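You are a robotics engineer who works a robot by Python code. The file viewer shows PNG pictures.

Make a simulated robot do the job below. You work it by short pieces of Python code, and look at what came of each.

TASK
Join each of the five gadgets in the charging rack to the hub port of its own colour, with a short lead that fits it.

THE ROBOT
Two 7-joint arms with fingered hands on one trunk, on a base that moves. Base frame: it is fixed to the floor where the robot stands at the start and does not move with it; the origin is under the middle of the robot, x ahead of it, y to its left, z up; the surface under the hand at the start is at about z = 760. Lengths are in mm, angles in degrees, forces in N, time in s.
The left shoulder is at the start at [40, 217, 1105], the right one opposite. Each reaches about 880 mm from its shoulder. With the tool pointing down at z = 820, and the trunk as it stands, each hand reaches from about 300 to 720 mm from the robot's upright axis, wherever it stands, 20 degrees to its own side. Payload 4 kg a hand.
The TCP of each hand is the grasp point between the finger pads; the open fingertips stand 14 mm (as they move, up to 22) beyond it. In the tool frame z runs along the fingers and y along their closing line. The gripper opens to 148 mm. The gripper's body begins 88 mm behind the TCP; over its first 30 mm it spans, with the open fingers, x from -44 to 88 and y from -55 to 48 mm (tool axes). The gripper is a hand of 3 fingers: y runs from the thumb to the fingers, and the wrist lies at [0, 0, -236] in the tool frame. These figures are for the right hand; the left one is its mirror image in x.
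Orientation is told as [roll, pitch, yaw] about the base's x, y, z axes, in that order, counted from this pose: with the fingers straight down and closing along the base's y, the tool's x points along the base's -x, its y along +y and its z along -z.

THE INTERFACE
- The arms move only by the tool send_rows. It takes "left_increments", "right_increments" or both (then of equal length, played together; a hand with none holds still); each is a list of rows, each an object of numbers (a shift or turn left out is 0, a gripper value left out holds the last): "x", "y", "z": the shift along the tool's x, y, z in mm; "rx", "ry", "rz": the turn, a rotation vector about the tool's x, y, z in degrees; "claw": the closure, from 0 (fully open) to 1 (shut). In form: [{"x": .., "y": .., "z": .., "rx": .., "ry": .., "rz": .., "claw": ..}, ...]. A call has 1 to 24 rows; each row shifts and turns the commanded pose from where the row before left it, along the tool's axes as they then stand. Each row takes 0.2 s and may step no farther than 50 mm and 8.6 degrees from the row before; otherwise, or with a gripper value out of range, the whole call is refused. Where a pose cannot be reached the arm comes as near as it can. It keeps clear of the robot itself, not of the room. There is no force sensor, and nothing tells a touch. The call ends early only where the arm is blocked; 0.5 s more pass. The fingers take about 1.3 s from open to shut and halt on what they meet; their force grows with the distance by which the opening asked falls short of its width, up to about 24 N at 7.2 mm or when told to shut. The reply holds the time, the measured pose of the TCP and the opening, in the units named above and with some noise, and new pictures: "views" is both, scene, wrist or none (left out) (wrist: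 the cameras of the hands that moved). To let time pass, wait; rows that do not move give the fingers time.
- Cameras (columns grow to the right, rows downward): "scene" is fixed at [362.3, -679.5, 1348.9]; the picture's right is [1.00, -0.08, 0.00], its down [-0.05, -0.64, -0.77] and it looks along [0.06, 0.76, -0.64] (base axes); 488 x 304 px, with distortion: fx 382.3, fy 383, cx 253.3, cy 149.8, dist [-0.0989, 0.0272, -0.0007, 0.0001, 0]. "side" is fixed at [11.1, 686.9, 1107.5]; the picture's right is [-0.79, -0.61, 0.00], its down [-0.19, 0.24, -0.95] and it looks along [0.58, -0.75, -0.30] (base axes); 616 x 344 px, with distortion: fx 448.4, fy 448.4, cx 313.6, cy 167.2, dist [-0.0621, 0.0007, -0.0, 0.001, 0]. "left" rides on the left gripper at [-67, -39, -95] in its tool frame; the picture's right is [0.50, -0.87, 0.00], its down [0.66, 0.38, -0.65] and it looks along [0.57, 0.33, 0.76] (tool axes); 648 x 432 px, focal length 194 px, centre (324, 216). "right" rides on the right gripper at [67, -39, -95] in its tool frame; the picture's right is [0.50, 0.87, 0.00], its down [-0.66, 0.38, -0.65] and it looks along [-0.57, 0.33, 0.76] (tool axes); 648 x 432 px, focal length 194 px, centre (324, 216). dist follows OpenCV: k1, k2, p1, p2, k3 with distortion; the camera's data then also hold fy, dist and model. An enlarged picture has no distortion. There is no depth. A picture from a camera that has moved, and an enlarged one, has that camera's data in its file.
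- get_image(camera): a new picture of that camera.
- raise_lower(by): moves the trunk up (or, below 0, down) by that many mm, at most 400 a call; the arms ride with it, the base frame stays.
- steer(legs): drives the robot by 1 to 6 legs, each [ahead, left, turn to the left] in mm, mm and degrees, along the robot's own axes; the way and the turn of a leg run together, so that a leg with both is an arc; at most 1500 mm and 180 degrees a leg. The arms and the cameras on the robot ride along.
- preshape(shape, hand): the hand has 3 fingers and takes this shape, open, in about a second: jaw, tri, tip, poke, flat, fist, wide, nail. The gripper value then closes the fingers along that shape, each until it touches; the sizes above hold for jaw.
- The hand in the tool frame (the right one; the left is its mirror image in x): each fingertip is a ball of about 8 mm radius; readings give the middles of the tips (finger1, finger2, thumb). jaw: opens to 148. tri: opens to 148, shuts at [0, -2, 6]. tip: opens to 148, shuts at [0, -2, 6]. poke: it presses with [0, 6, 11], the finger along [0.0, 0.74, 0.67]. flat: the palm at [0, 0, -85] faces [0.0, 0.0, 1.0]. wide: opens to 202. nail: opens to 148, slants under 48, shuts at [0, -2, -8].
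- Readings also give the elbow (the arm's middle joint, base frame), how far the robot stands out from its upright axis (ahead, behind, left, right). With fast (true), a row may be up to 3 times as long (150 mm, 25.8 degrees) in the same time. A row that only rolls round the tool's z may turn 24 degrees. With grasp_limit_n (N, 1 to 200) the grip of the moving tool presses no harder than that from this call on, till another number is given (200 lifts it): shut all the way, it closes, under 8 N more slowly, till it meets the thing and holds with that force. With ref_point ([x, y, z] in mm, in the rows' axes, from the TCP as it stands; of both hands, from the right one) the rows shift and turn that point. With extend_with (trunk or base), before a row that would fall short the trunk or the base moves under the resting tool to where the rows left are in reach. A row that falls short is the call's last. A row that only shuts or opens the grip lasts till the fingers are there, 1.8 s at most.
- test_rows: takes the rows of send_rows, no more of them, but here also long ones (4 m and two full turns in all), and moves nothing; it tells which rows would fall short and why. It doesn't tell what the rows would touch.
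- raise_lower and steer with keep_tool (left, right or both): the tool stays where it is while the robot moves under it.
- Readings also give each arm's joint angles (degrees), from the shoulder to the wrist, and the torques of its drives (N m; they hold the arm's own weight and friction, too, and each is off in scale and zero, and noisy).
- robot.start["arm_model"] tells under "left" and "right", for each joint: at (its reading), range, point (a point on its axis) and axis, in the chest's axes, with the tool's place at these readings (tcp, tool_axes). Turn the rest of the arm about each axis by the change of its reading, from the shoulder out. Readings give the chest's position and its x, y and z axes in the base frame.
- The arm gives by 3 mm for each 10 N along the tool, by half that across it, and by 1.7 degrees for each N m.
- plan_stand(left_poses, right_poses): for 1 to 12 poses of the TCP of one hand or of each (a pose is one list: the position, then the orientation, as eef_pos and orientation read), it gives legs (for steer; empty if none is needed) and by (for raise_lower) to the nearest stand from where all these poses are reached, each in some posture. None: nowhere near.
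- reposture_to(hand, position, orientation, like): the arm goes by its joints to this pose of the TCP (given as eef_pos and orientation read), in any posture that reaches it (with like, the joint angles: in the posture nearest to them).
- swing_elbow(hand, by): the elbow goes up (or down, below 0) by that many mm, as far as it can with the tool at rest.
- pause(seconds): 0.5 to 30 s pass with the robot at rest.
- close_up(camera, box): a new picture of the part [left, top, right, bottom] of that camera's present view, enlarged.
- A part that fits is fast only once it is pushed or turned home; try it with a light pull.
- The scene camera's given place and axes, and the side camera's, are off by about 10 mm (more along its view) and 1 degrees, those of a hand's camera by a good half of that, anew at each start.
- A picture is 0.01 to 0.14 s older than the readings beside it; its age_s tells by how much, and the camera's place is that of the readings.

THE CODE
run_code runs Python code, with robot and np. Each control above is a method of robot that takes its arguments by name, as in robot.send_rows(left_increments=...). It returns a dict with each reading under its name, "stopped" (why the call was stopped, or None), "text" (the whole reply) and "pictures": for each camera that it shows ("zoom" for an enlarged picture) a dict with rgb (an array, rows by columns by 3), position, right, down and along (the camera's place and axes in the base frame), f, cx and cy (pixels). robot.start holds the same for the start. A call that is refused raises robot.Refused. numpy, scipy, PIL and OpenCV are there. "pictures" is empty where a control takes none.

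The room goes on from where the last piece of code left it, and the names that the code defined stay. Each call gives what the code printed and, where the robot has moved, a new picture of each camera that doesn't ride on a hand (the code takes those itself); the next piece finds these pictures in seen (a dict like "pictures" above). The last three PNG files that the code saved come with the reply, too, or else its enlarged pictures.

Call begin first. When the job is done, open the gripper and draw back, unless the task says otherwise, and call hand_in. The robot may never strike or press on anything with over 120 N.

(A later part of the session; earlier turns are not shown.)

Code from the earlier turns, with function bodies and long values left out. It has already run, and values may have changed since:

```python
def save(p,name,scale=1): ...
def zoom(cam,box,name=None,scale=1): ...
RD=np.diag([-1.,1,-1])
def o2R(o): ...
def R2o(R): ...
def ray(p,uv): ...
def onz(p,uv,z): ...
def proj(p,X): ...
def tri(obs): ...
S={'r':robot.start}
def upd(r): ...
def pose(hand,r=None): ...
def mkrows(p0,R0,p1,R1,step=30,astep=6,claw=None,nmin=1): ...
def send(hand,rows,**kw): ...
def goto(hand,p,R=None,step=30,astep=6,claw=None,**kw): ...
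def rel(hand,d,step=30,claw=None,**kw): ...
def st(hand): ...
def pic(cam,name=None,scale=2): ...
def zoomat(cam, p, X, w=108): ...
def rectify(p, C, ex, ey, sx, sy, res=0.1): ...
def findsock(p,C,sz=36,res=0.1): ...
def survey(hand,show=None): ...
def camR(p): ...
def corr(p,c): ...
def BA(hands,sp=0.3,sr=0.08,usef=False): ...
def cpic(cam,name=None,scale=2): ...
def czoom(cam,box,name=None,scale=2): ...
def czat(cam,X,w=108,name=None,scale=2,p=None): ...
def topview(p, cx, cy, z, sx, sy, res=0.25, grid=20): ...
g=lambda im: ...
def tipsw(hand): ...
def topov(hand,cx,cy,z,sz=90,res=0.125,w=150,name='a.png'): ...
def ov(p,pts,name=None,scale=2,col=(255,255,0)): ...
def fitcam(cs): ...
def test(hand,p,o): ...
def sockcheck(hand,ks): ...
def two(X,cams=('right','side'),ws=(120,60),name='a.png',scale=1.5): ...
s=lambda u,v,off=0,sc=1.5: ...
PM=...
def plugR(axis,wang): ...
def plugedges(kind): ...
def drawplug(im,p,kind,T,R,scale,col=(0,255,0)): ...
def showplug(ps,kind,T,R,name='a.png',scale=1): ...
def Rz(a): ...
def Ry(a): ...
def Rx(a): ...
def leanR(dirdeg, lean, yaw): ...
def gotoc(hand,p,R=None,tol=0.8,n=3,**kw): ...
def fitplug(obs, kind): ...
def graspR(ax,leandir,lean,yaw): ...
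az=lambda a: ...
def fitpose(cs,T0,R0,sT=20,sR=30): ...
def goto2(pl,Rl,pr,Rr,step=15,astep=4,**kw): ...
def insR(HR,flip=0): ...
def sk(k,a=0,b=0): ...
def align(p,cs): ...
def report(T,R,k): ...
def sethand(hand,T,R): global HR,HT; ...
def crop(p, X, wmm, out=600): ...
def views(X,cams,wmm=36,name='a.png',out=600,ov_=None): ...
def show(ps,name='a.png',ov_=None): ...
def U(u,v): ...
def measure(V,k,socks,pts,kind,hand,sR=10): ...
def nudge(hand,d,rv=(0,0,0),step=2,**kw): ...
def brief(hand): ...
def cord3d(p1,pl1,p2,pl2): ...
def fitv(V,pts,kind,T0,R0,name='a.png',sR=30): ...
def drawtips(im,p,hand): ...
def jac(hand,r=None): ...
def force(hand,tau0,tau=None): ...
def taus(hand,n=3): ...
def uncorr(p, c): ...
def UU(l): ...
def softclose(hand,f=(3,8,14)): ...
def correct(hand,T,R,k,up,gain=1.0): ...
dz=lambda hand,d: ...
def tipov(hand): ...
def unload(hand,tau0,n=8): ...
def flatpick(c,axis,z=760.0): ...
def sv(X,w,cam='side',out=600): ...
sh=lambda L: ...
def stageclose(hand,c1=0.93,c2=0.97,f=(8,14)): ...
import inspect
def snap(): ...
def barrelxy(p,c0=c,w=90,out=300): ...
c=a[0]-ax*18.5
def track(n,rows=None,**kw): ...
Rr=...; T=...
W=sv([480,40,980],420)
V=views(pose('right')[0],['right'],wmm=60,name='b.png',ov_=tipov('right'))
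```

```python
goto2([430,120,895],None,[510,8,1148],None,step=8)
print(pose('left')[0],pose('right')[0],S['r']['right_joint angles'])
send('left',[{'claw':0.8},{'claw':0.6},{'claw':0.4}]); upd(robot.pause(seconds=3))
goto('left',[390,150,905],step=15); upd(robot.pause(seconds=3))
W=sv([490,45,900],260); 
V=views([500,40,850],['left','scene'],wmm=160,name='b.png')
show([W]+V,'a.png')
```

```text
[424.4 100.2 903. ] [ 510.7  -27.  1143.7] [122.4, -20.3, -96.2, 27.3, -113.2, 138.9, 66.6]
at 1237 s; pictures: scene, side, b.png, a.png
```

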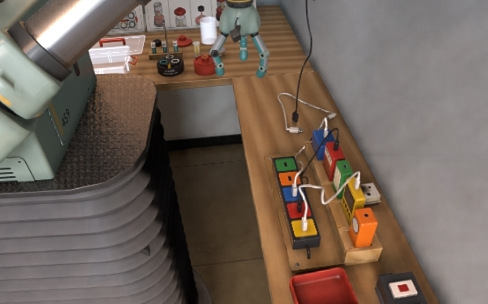

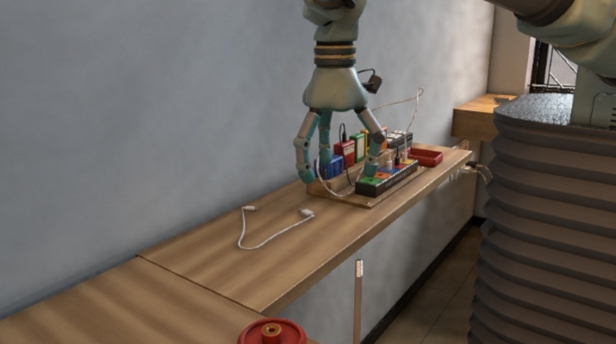

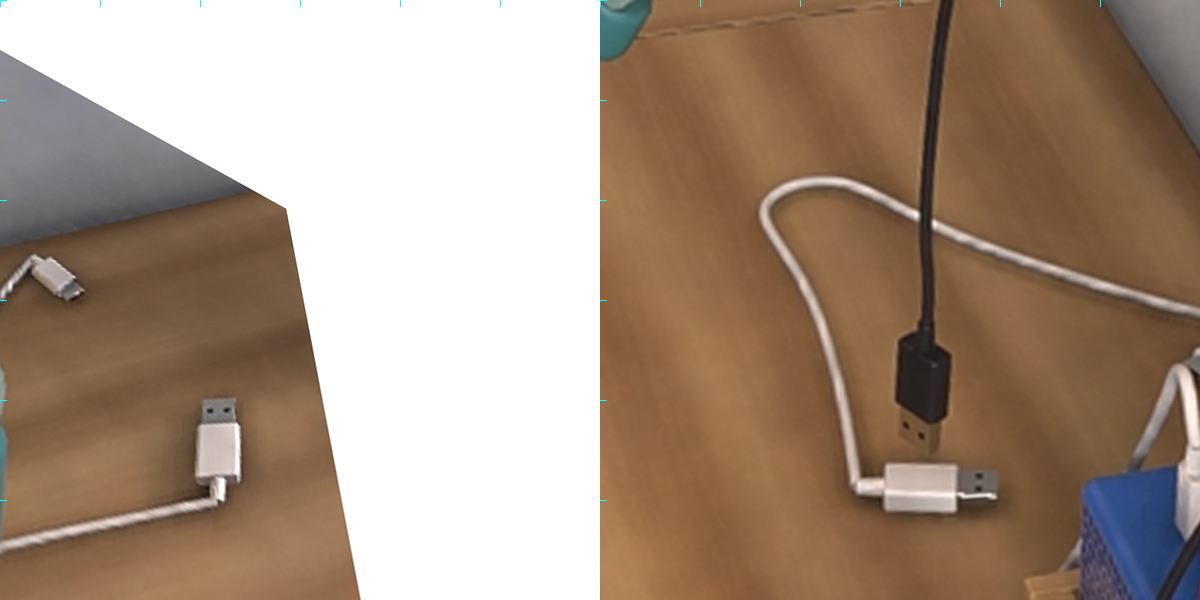

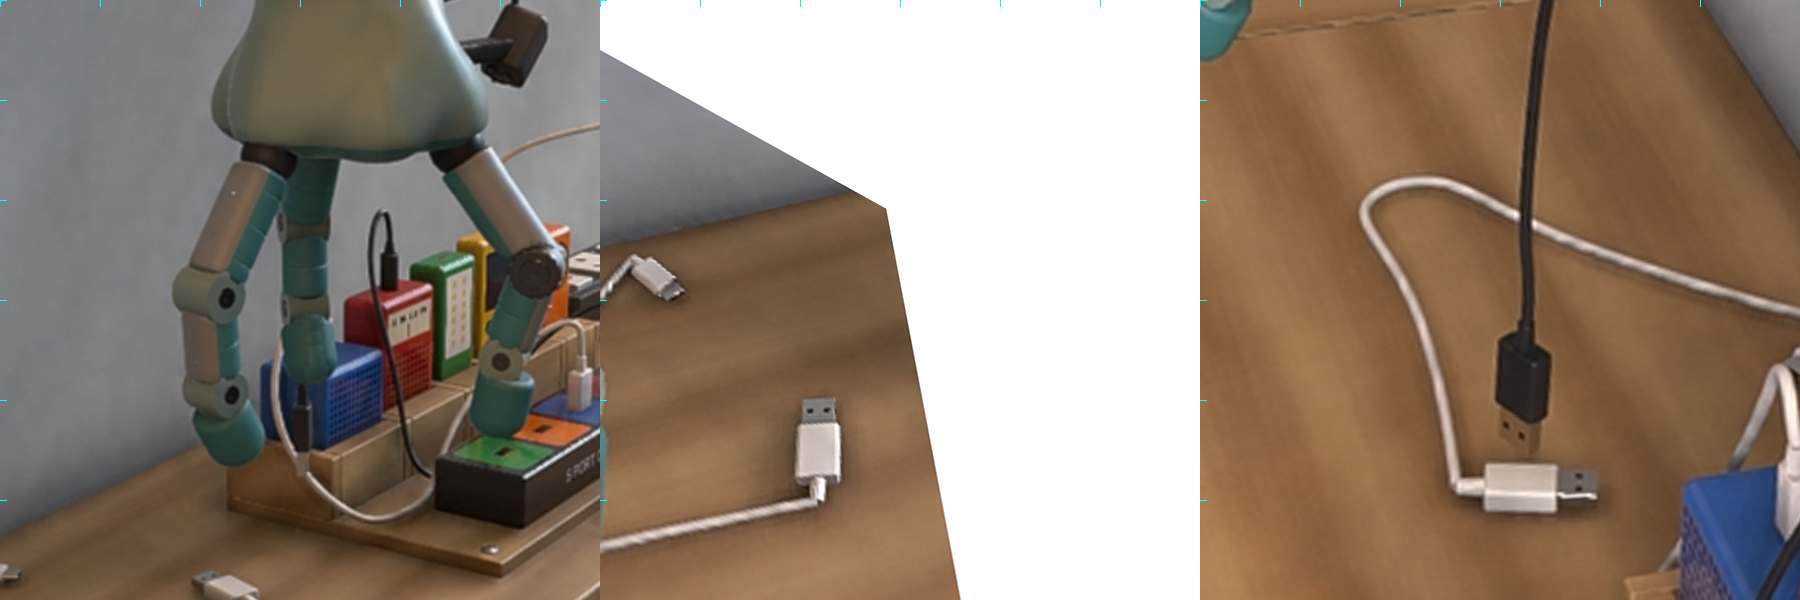

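```python
upd(robot.preshape(shape='tip',hand='left'))
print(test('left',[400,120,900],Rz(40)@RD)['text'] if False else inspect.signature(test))
goto('left',[400,130,930],Rz(20)@RD,step=20,astep=8,claw=0.6)
goto('left',[420,110,930],Rz(80)@RD,step=20,astep=8)
upd(robot.pause(seconds=1.5))
X,res=tri([(W,(302,445)),(V[1],U(922,400))]); print(X,res)
V=views(X,['left','side','scene'],wmm=70)
```

```text
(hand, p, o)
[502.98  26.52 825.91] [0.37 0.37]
at 1244 s; pictures: scene, side, a.png
```

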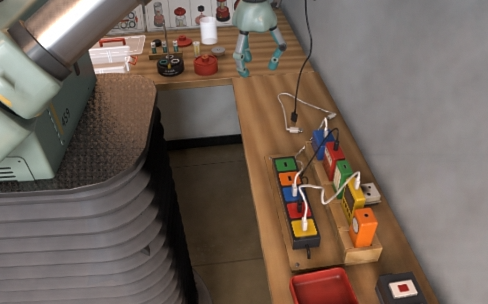

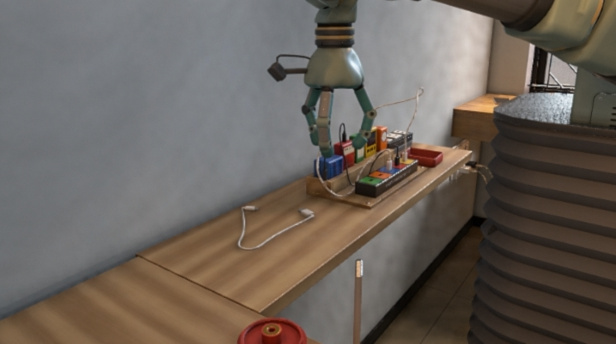

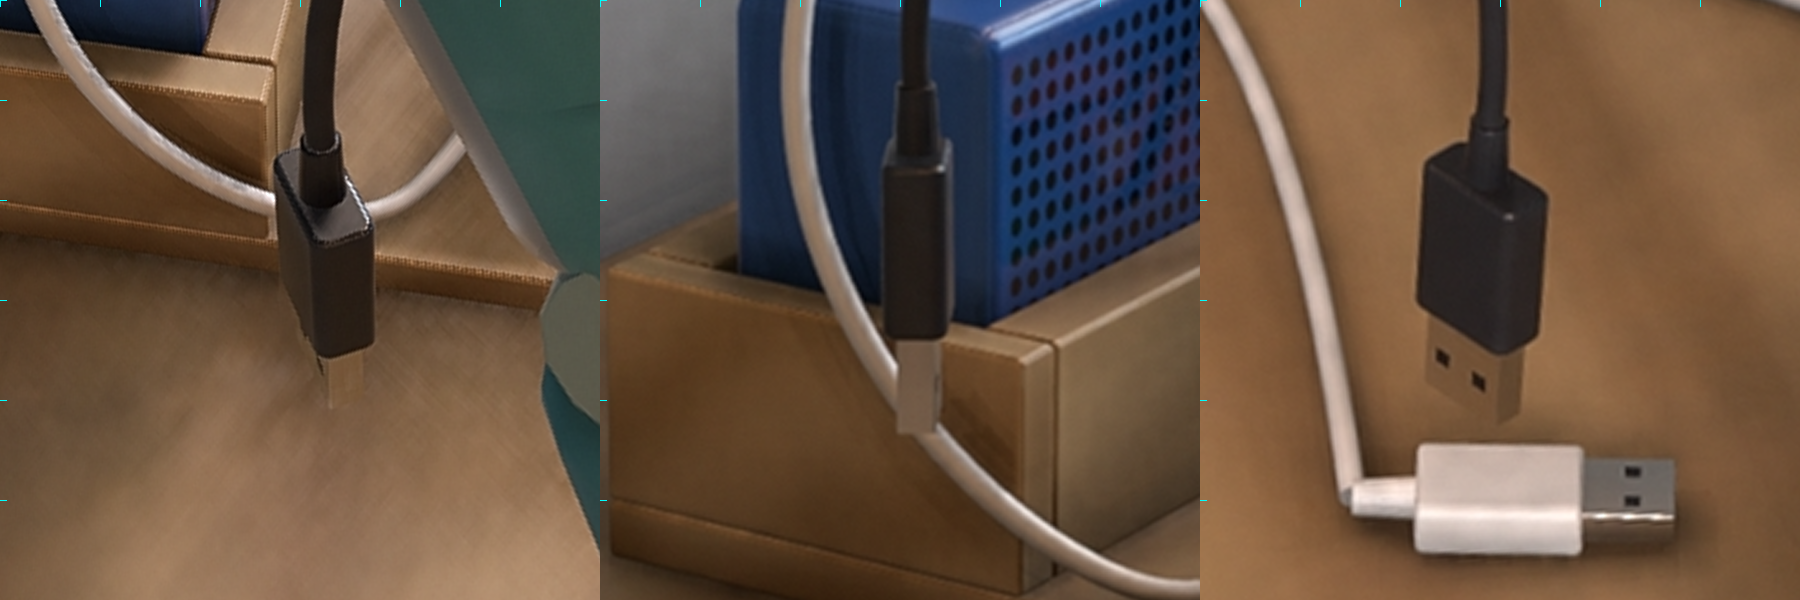

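```python
print(PM['A'])
T,Rr=fitv(V,[(321,142,(0,0,-39.5)),(917,86,(0,0,-39.5)),(1492,122,(0,0,-39.5)),(1501,425,(-6,-2.25,0)),(1521,410,(-6,2.25,0)),(1424,380,(6,-2.25,0)),(898,433,(6,2.25,0)),(935,433,(6,-2.25,0)),(331,408,(6,2.25,0))],'A',X-[0,0,15],plugR([0,0,-1],130))
print(S['r']['left_joint angles'], robot.start['arm_model']['left'])
```

```text
{'bw': 15.0, 'bt': 7.5, 'bl': 20.5, 'mw': 12.0, 'mt': 4.5, 'ml': 12.0, 'rl': 7.5}
res mm [-0.41  0.56  0.31 -0.02 -0.12  0.41 -0.29  0.12  0.39 -0.08 -0.08 -0.    0.23 -0.55  0.42 -0.54 -0.51  0.59]
tip [499.87  26.78 812.53] axis [-0.04  0.05 -1.  ] width az 125.7
[113.7, 53.7, -108.9, 119.6, -108.9, 100.7, 21.9] {'at': [104.22, 58.09, -86.1, 96.42, -129.22, 132.38, -98.76], 'range': [[-66.0, 170.0], [-23.0, 147.0], [-147.0, 147.0], [2.0, 144.0], [-164.0, 164.0], [-164.0, 164.0], [-172.0, 172.0]], 'point': [[35.0, 145.0, 1.2], [35.0, 215.1, 1.3], [91.1, 308.1, 15.9], [246.1, 509.2, 58.3], [329.9, 477.8, 86.3], [469.8, 360.8, 135.5], [470.3, 360.9, 80.5]], 'axis': [[0.0, -1.0, -0.0013], [-0.25, -0.0013, 0.9682], [-0.5117, -0.8487, -0.1333], [0.3053, -0.0347, -0.9516], [-0.7408, 0.6192, -0.2603], [-0.1363, 0.855, 0.5004], [-0.008, -0.0016, 1.0]], 'slides': [False, False, False, False, False, False, False], 'tcp': [471.7, 361.2, -100.2], 'tool_axes': [[-1.0, -0.0005, -0.008], [-0.0005, 1.0, 0.0016], [0.008, 0.0016, -1.0]]}
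at 1244 s; pictures: a.png
```

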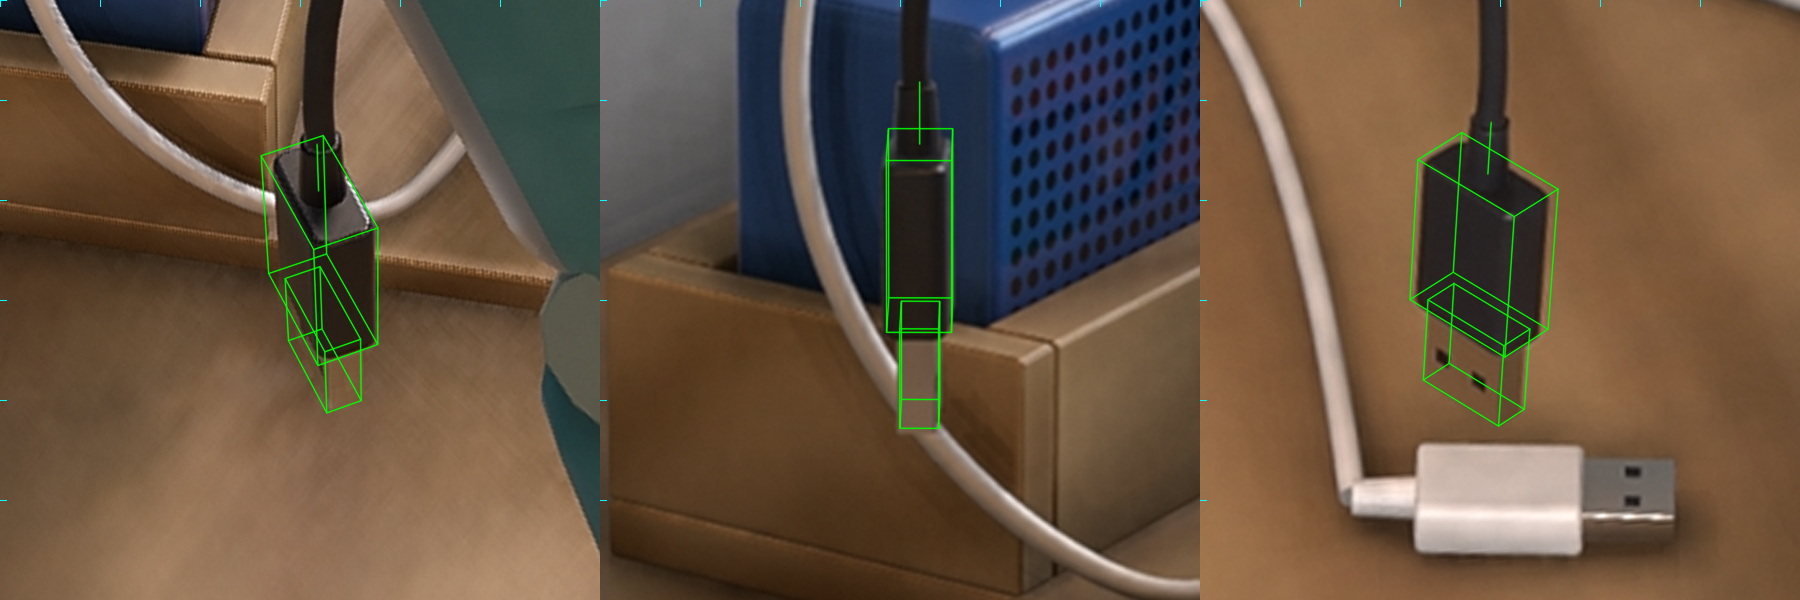

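```python
w=125.7; TA,RA=T.copy(),Rr.copy()
cA=TA-22.5*RA[:,2]
RL=leanR(w,22,w+90)
goto('left',[430,125,920],Rz(150)@RD,step=20,astep=8)
print(test('left',cA-6*RL[:,2],RL)['text'][:600])
goto('left',cA-6*RL[:,2]+55*az(w)+[0,0,15],RL,step=15,astep=6)
print(pose('left')[0],S['r']['left_joint angles'],pose('right')[0])
upd(robot.pause(seconds=1))
V=views(cA,['left','side','scene'],wmm=70)
```

```text
every row is in reach
left fingertips at the last pose, as now bent (base frame): [[485.0, -8.0, 842.0], [537.0, 30.0, 842.0], [480.0, 53.0, 821.0]]
[468.   69.9 855.5] [86.5, 60.0, -90.7, 120.4, -118.7, 78.0, 164.8] [ 511.6  -27.5 1143.4]
at 1251 s; pictures: scene, side, a.png
```

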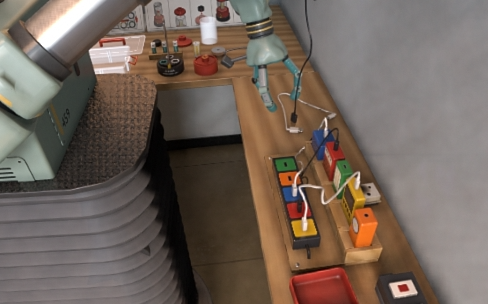

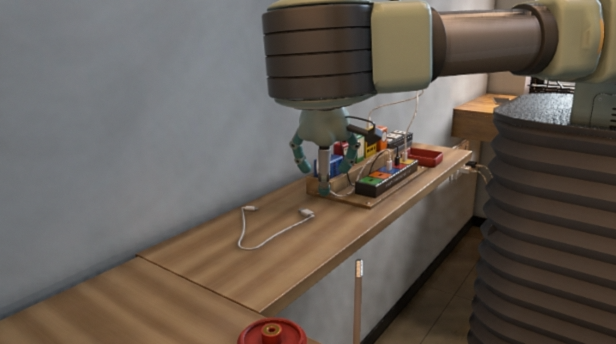

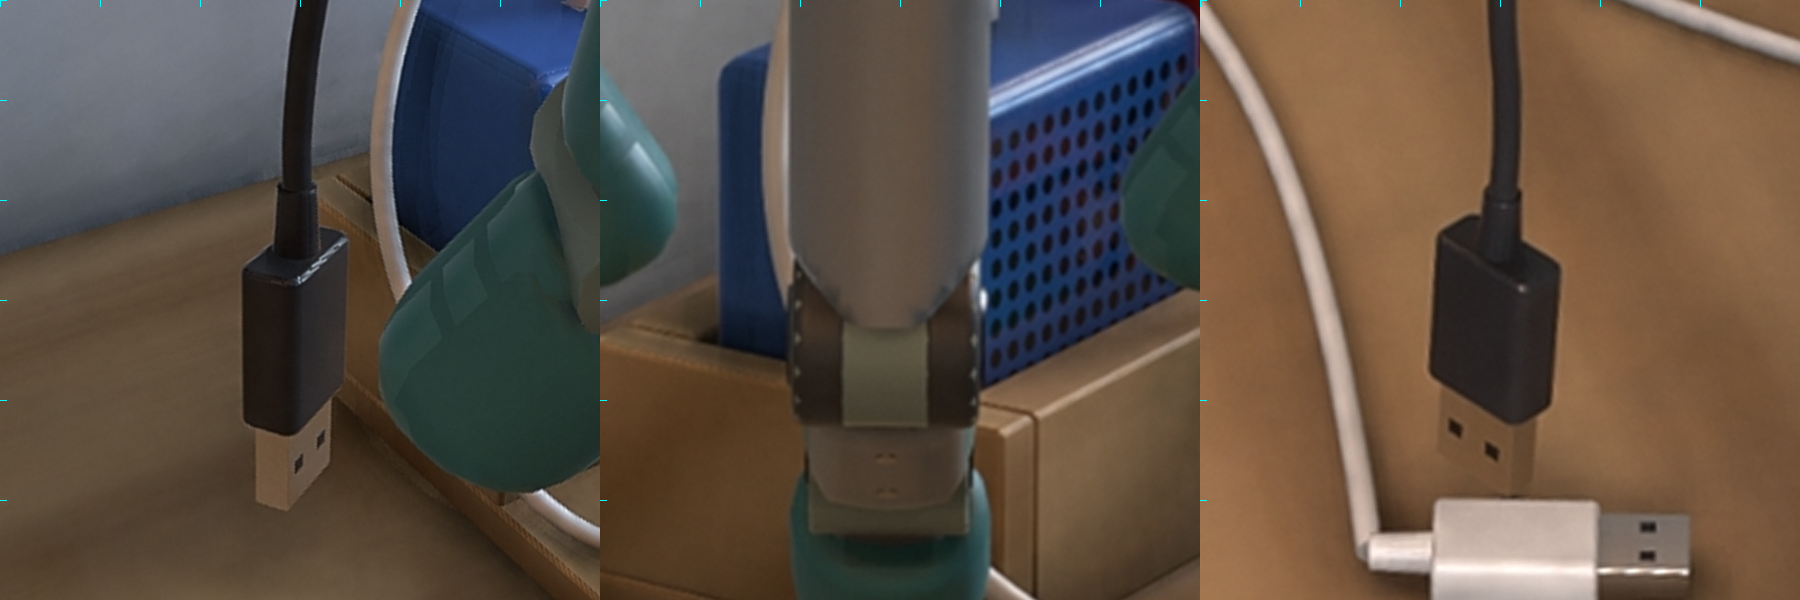

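```python
TA,RA=fitv(V,[(297,188,(0,0,-39.5)),(1504,193,(0,0,-39.5)),(1514,494,(-6,-2.25,0)),(1438,449,(6,-2.25,0)),(256,501,(6,2.25,0)),(288,511,(6,-2.25,0)),(329,466,(-6,-2.25,0))],'A',TA,RA,name='b.png')
w=np.degrees(np.arctan2(RA[1,0],RA[0,0])); RL=leanR(w,22,w+90)
cA=TA-22.5*RA[:,2]+1.5*az(w)
goto('left',cA-6*RL[:,2]+25*az(w),RL,step=8)
gotoc('left',cA-6*RL[:,2],RL,step=5,tol=0.7)
send('left',[{'claw':0.66},{'claw':0.72},{'claw':0.78}],grasp_limit_n=3); upd(robot.pause(seconds=1))
print(tipsw('left').mean(0),cA)
V=views(cA,['left','scene'],wmm=60,ov_=tipov('left'))
```

```text
res mm [-0.16  0.14  0.05  0.41 -0.44  0.21 -0.34  0.2  -0.25 -0.05 -0.08 -0.08 -0.17 -0.88]
tip [499.43  27.52 809.92] axis [-0.05  0.04 -1.  ] width az 126.3
[499.78  29.64 832.92] [499.66  27.76 832.37]
at 1260 s; pictures: scene, side, b.png, a.png
```

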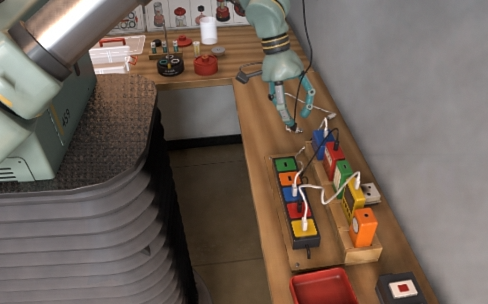

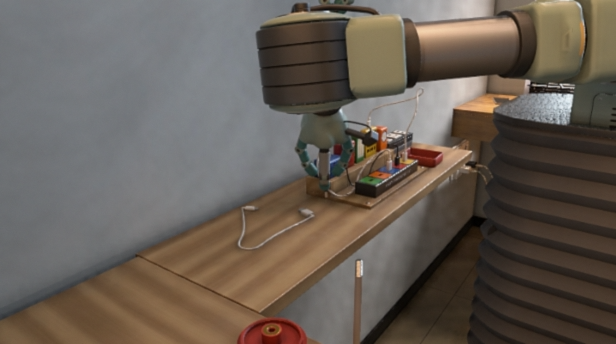

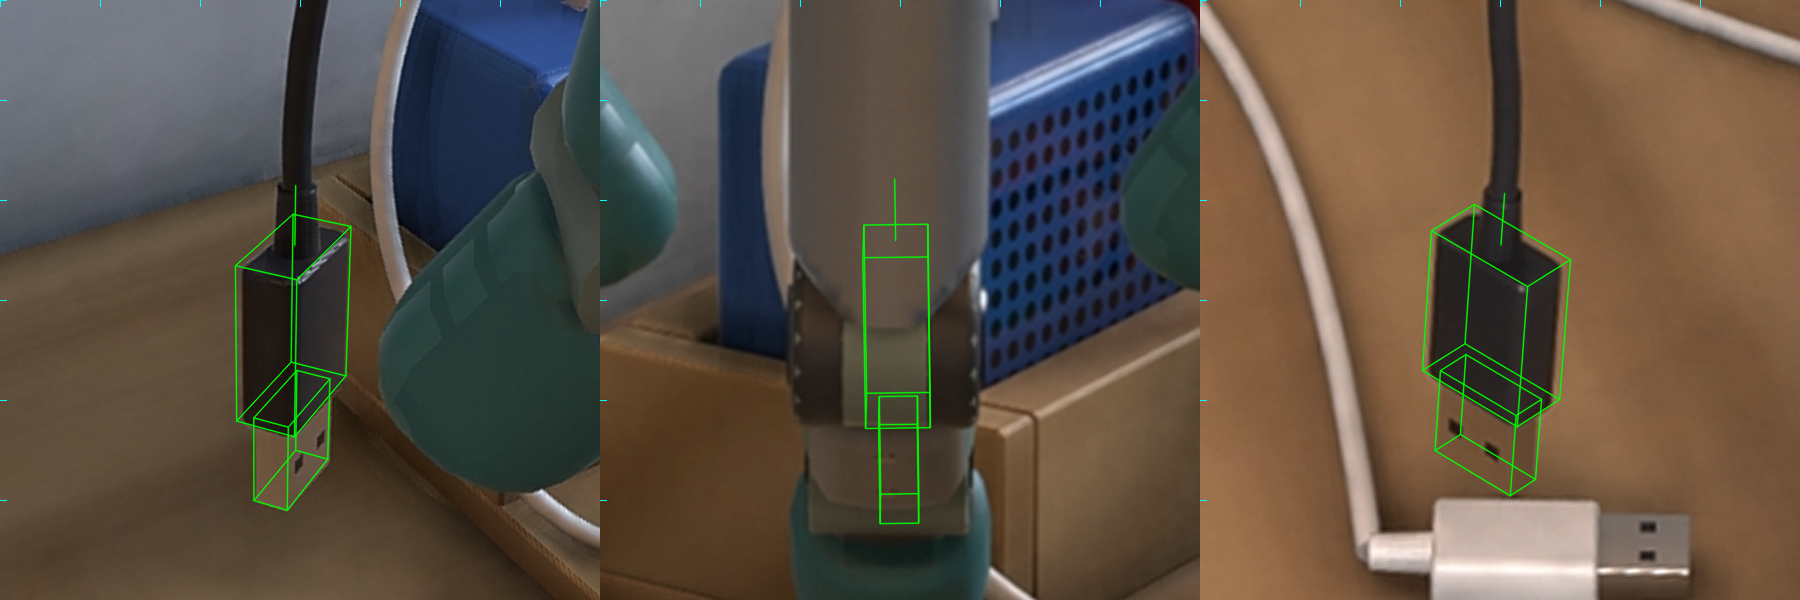

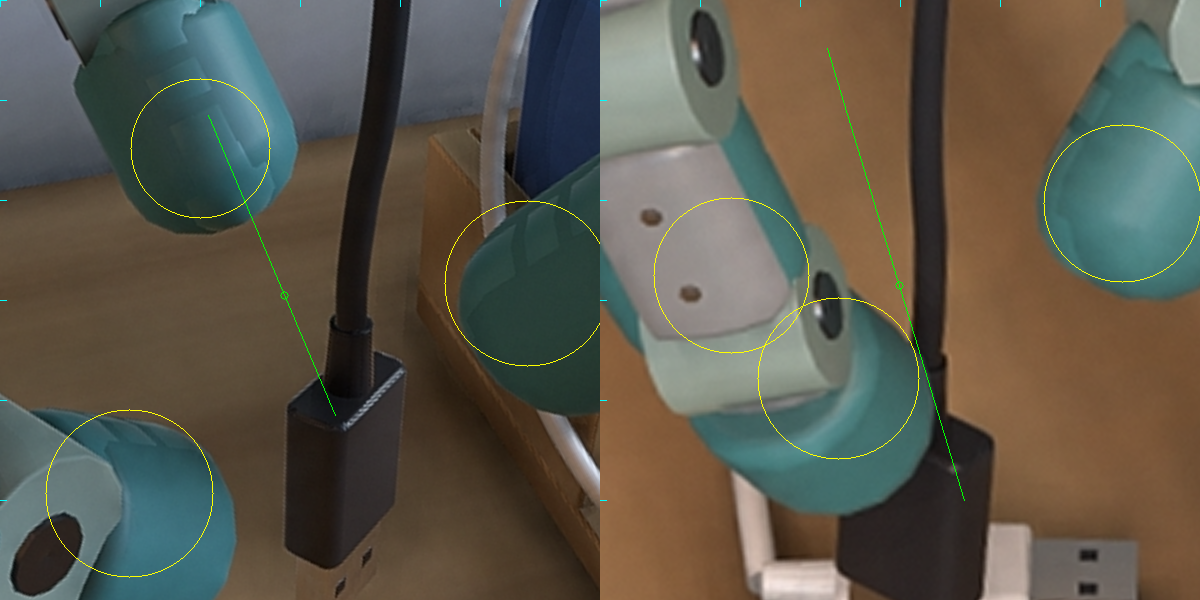

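```python
print(pose('right')[0],S['r']['right_fingertips'],S['r']['chest position'],S['r']['right_joint angles'])
print(tri([(V[0],U(351,324)),(V[1],U(930,362))]))
V2=views(pose('right')[0],['right'],wmm=60,name='b.png',ov_=tipov('right'))
W=sv([500,20,980],330,cam='scene'); W2=crop(cpic('right'),[500,20,960],260,600)
show([W,W2]+V2,'a.png')
```

```text
[ 511.5  -27.4 1143.4] [[8.4, 3.5, 4.2], [-8.0, 3.3, 4.9], [-0.2, -7.0, 3.5]] [4.6, -149.6, 1103.9] [122.3, -20.4, -95.8, 27.1, -113.8, 139.3, 66.4]
(array([501.17,  22.19, 827.76]), array([0.66, 0.66]))
at 1260 s; pictures: b.png, a.png
```

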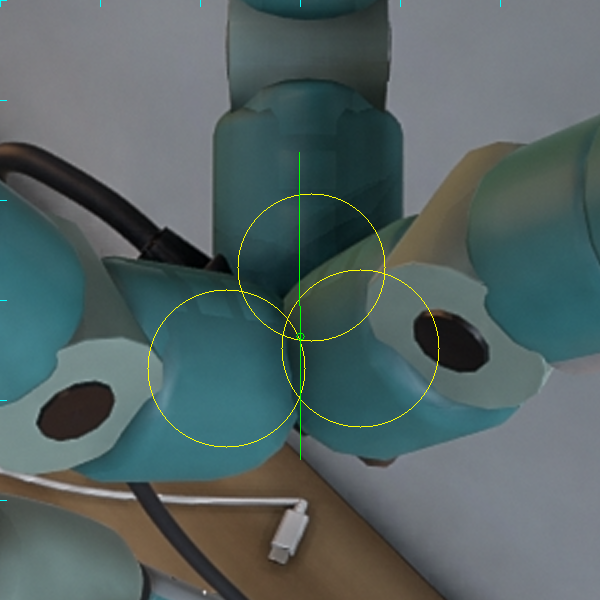

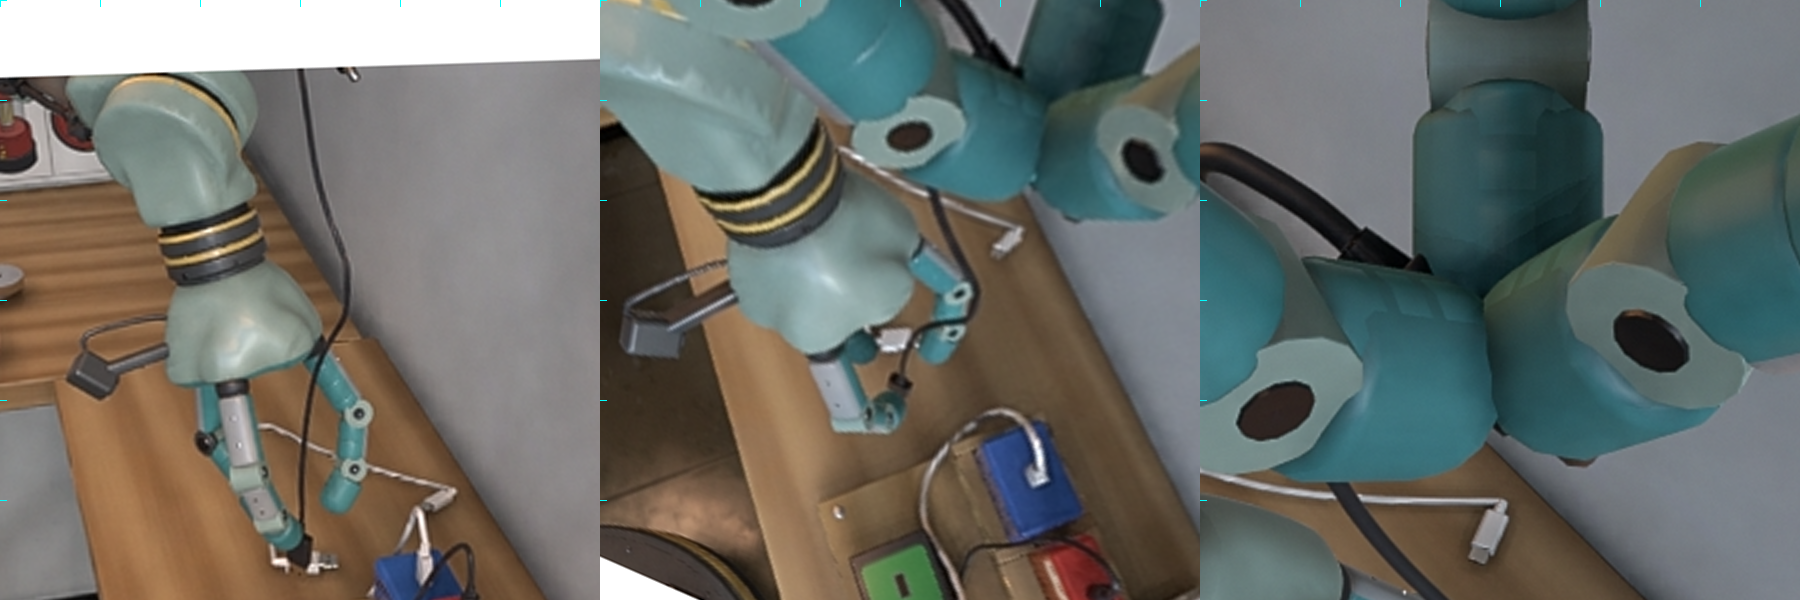

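```python
cA=np.array([500.3,23.3,809.0])+1.0*az(w)
d=cA-tipsw('left').mean(0)
send('left',[dz('left',d*0.35),dz('left',d*0.35),dz('left',d*0.3)])
print(tipsw('left').mean(0),cA,S['r']['time_s'])
V=views(cA,['left','scene','right'],wmm=60,ov_=tipov('left'))
```

```text
[499.77  21.65 807.12] [499.71  24.11 809.  ] 1261.5
at 1262 s; pictures: scene, side, a.png
```

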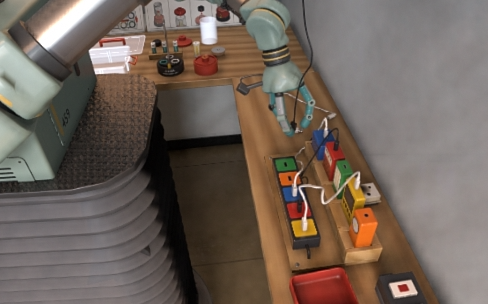

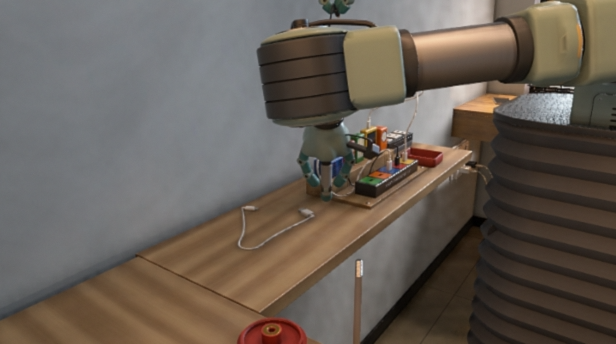

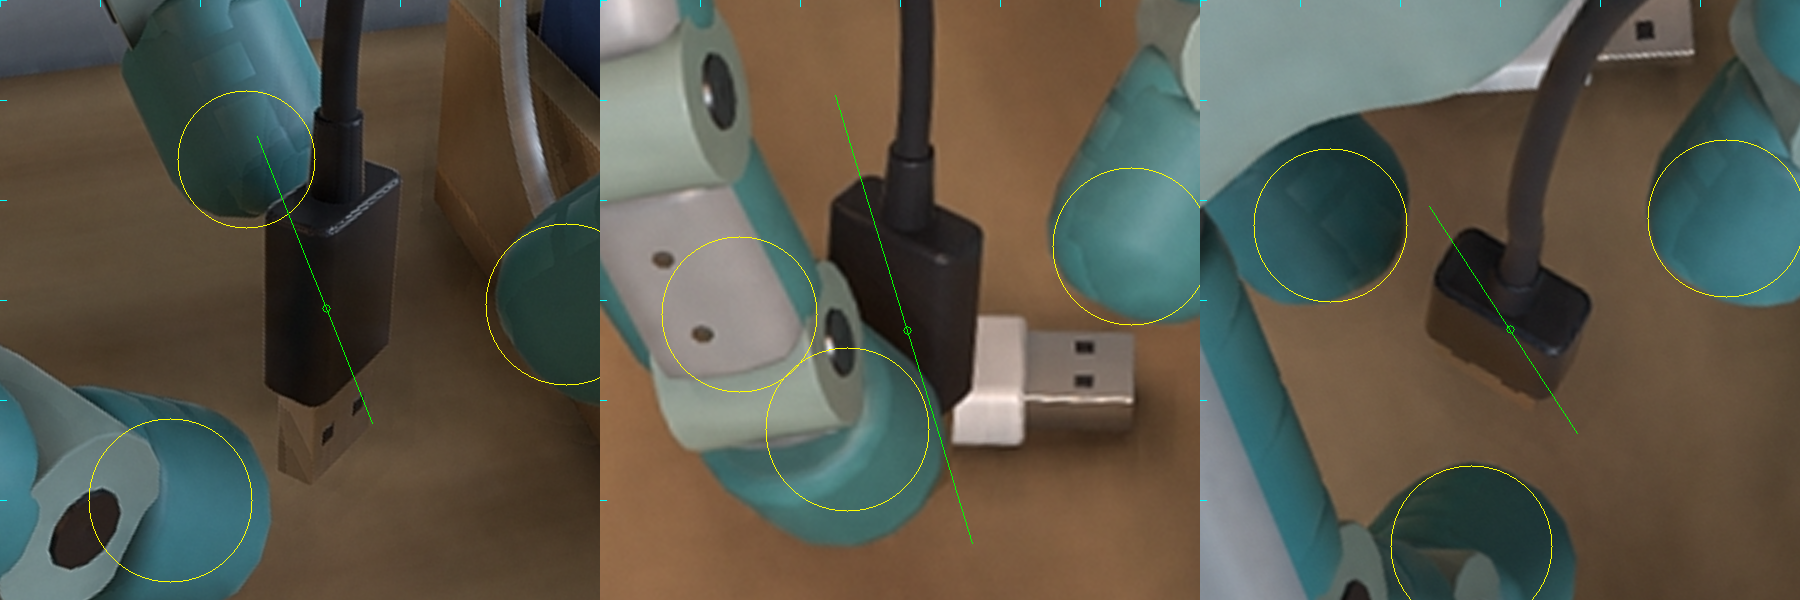

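```python
send('left',[{'claw':0.97}],grasp_limit_n=3); print(S['r']['left_gripper_width'],S['r']['left_fingertips'])
send('left',[{},{}],grasp_limit_n=8); print(S['r']['left_gripper_width'],S['r']['left_fingertips'],S['r']['time_s'])
V=views(cA,['left','scene','right'],wmm=60,ov_=tipov('left'))
V2=views(pose('right')[0],['right'],wmm=60,name='b.png',ov_=tipov('right'))
```

```text
8.0 [[-10.5, 4.6, 5.3], [10.3, 4.3, 4.4], [-0.1, -9.2, 5.4]]
7.7 [[-9.1, 3.6, 5.1], [10.3, 4.3, 4.4], [-0.2, -8.0, 4.0]] 1264.6
at 1266 s; pictures: scene, side, a.png, b.png
```

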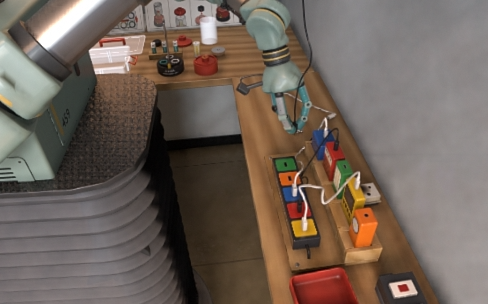

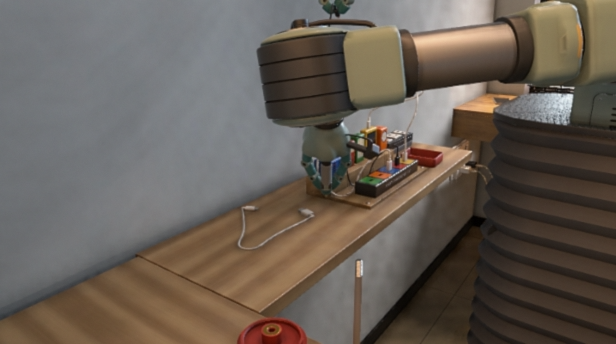

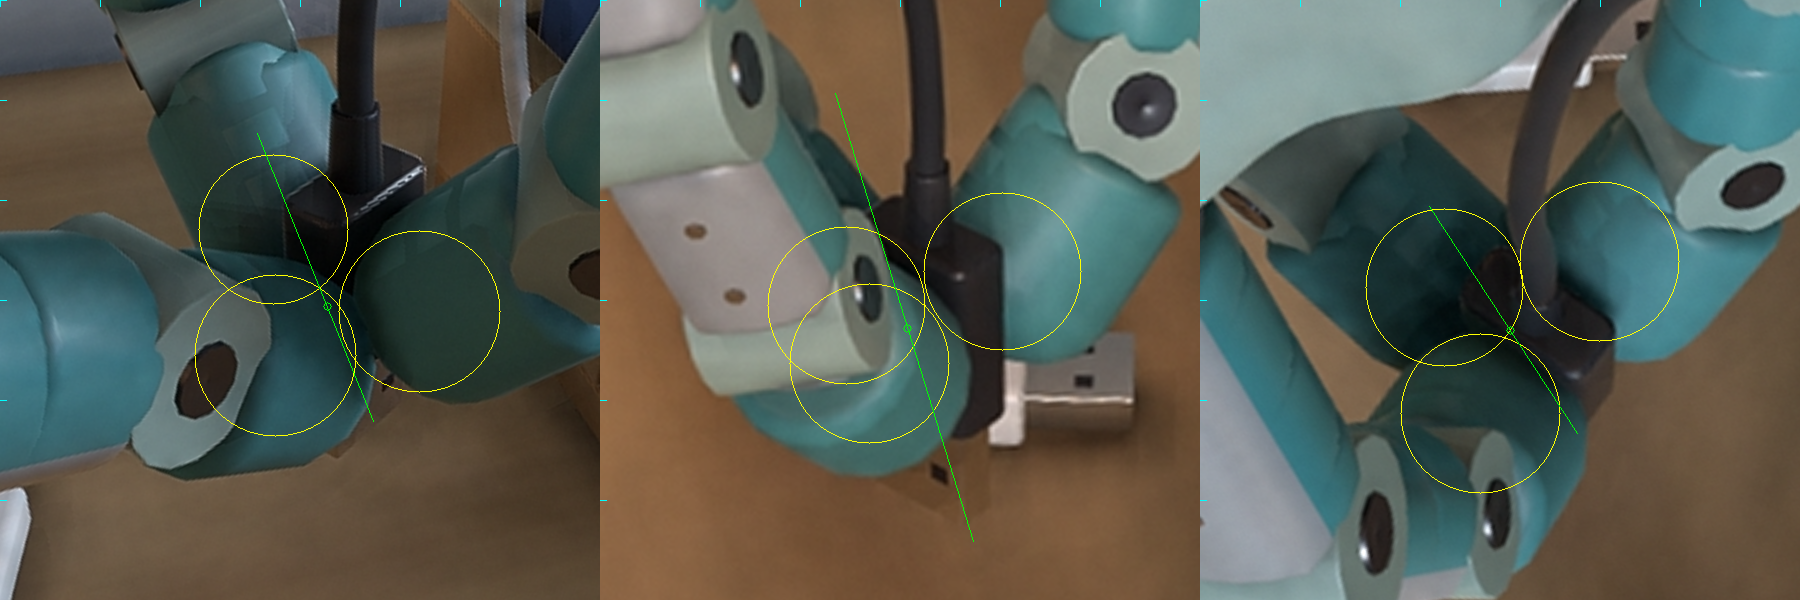

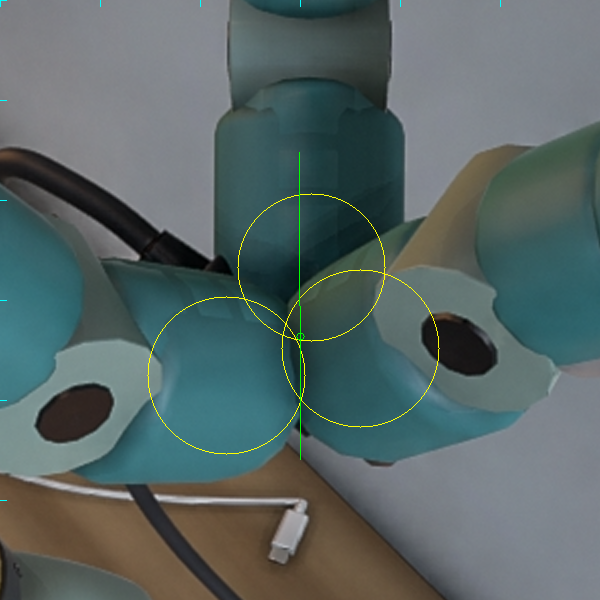

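```python
send('left',[{}],grasp_limit_n=10)
RL1=leanR(110,15,195); RL2=leanR(93,15,183)
print(test('left',[480,80,1225],RL2)['text'][:500])
goto2([470,70,900],RL1,[512,-45,1140],Rz(20)@RD,step=15,astep=3)
goto2([450,130,1030],RL2,[515,-70,1090],Rz(10)@RD,step=15,astep=3)
print(pose('left')[0],pose('right')[0],S['r']['left_joint angles'],S['r']['left_fingertips'])
V2=views(pose('right')[0],['right'],wmm=60,name='b.png',ov_=tipov('right'))
V3=views(pose('left')[0],['left'],wmm=60,name='b.png',ov_=tipov('left'))
W=sv([480,30,1020],400); show([W]+V2+V3,'a.png')
```

```text
every row is in reach
left fingertips at the last pose, as now bent (base frame): [[471.0, 74.0, 1222.0], [489.0, 75.0, 1222.0], [479.0, 87.0, 1219.0]]
[ 448.8  128.  1028.4] [ 515.3  -72.8 1090.4] [113.3, 59.6, -92.8, 104.9, -101.0, 111.6, 104.9] [[-8.7, 5.5, 5.4], [9.6, 5.9, 4.9], [0.0, -6.2, 3.8]]
at 1271 s; pictures: scene, side, b.png, a.png
```

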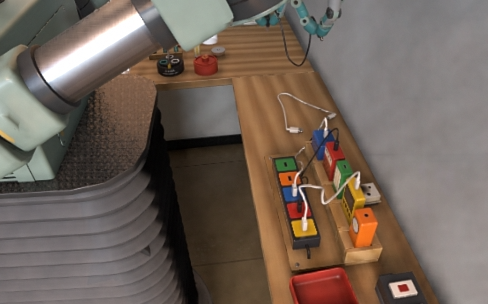

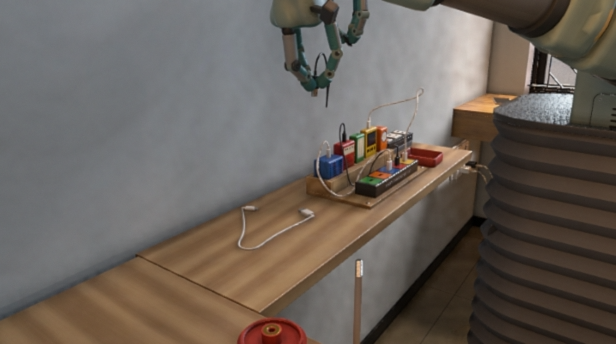

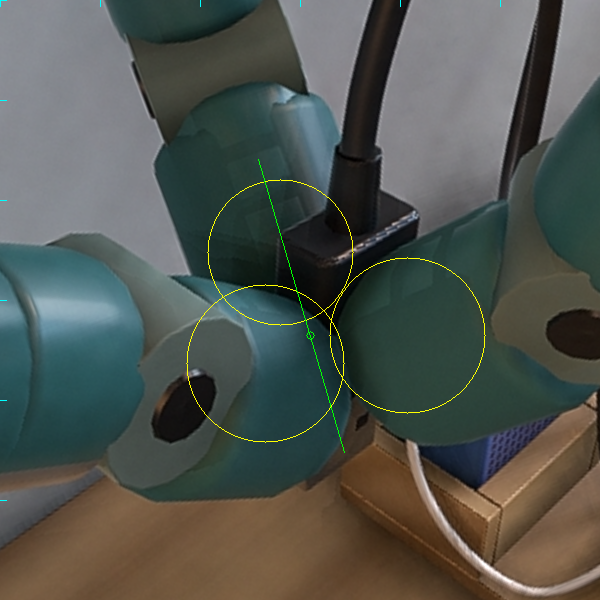

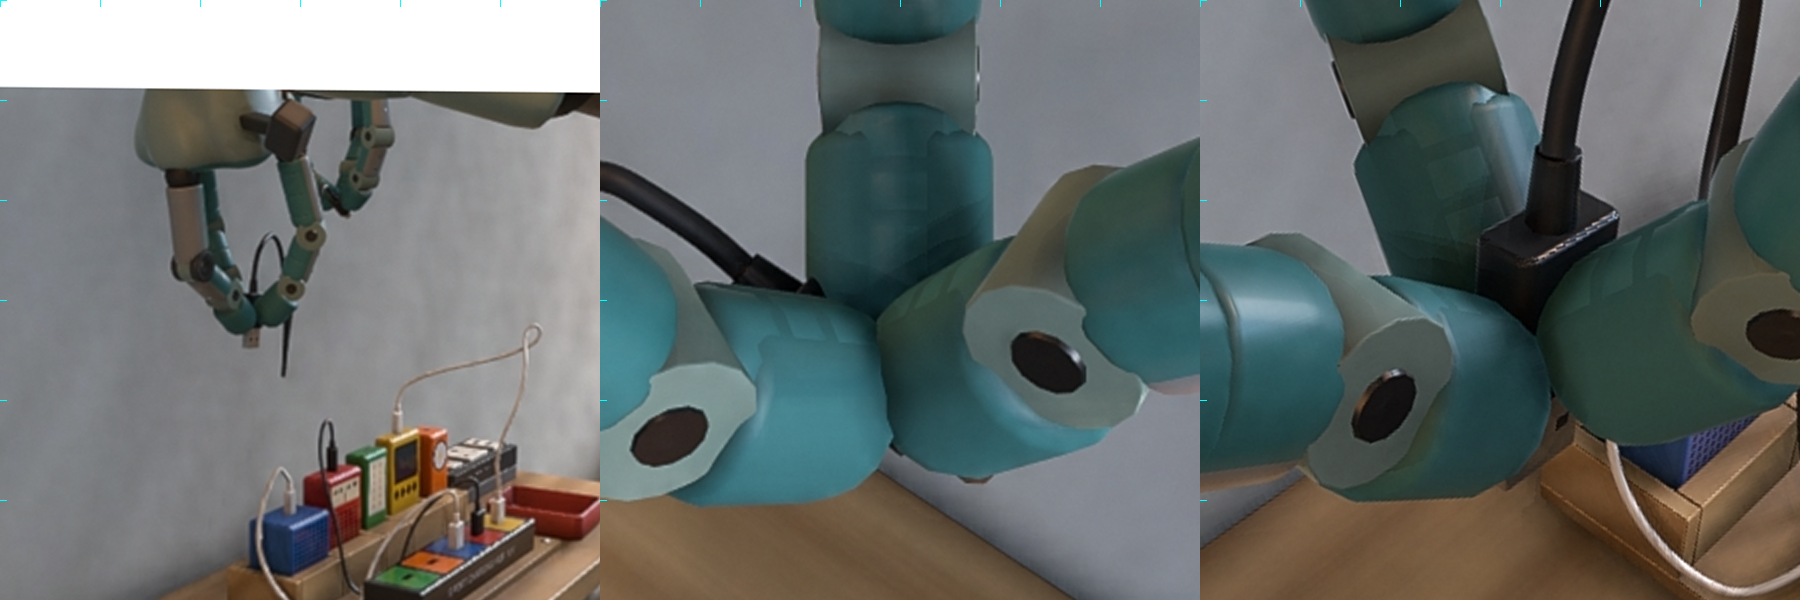

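```python
goto2([470,110,1140],RL2,[510,-50,1000],leanR(265,12,5),step=15,astep=3)
goto2([485,90,1225],RL2,[497,0,935],leanR(265,23,0),step=12,astep=3)
print(pose('left')[0],pose('right')[0],S['r']['left_joint angles'],S['r']['left_fingertips'])
send('right',[{'claw':0.85},{'claw':0.7},{'claw':0.55}]); 
goto('right',[497,-15,930],step=8)
upd(robot.pause(seconds=4))
V=views([495,40,925],['right','side'],wmm=140,ov_=tipov('right'))
V3=views(pose('left')[0],['left'],wmm=60,name='b.png',ov_=tipov('left'))
```

```text
[ 485.4   91.4 1223.8] [495.    1.4 936.2] [134.6, 37.9, -101.7, 69.1, -101.2, 137.0, 80.5] [[-8.7, 5.5, 5.4], [9.6, 5.9, 4.9], [0.9, -7.6, 4.1]]
at 1283 s; pictures: scene, side, a.png, b.png
```

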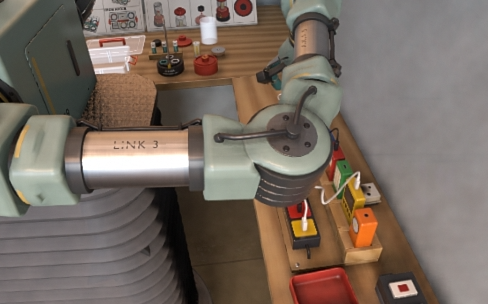

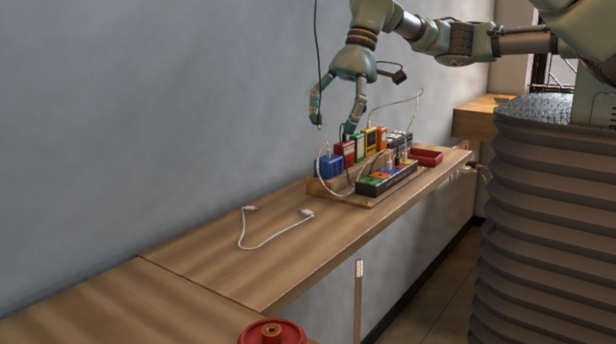

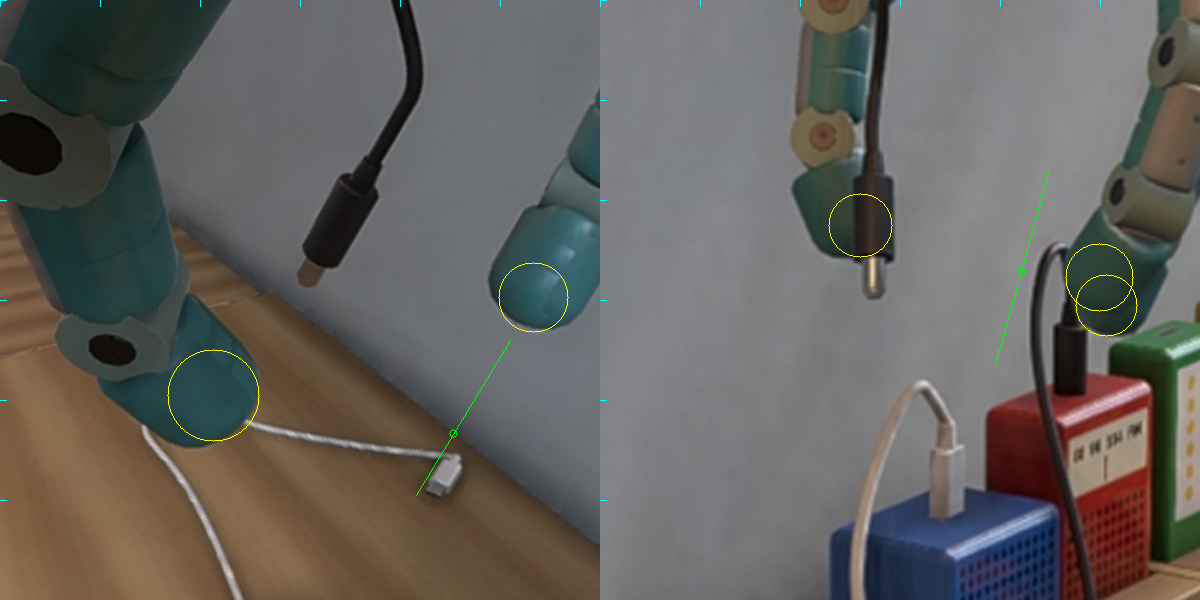

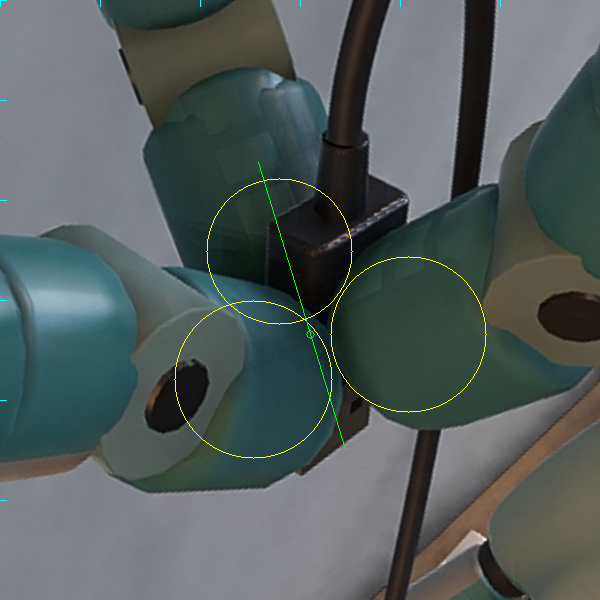

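```python
C=cord3d(V[0],[(390,135),(410,100),(416,70),(408,30),(400,2)],V[1],[U(*p) for p in [(874,150),(872,120),(876,80),(880,40),(882,0)]])
X=tri([(V[0],U(340,220)),(V[1],U(874,220))])[0]
V=views(X,['right','side'],wmm=60,ov_=tipov('right'))
```

```text
[390 135] [510.64  30.   963.56] 0.0
[410 100] [512.47  26.52 970.88] 0.1
[416  70] [512.56  25.37 976.71] 0.0
[408  30] [510.88  26.49 983.92] 0.1
[400   2] [509.6   27.83 988.67] 0.0
at 1283 s; pictures: a.png
```

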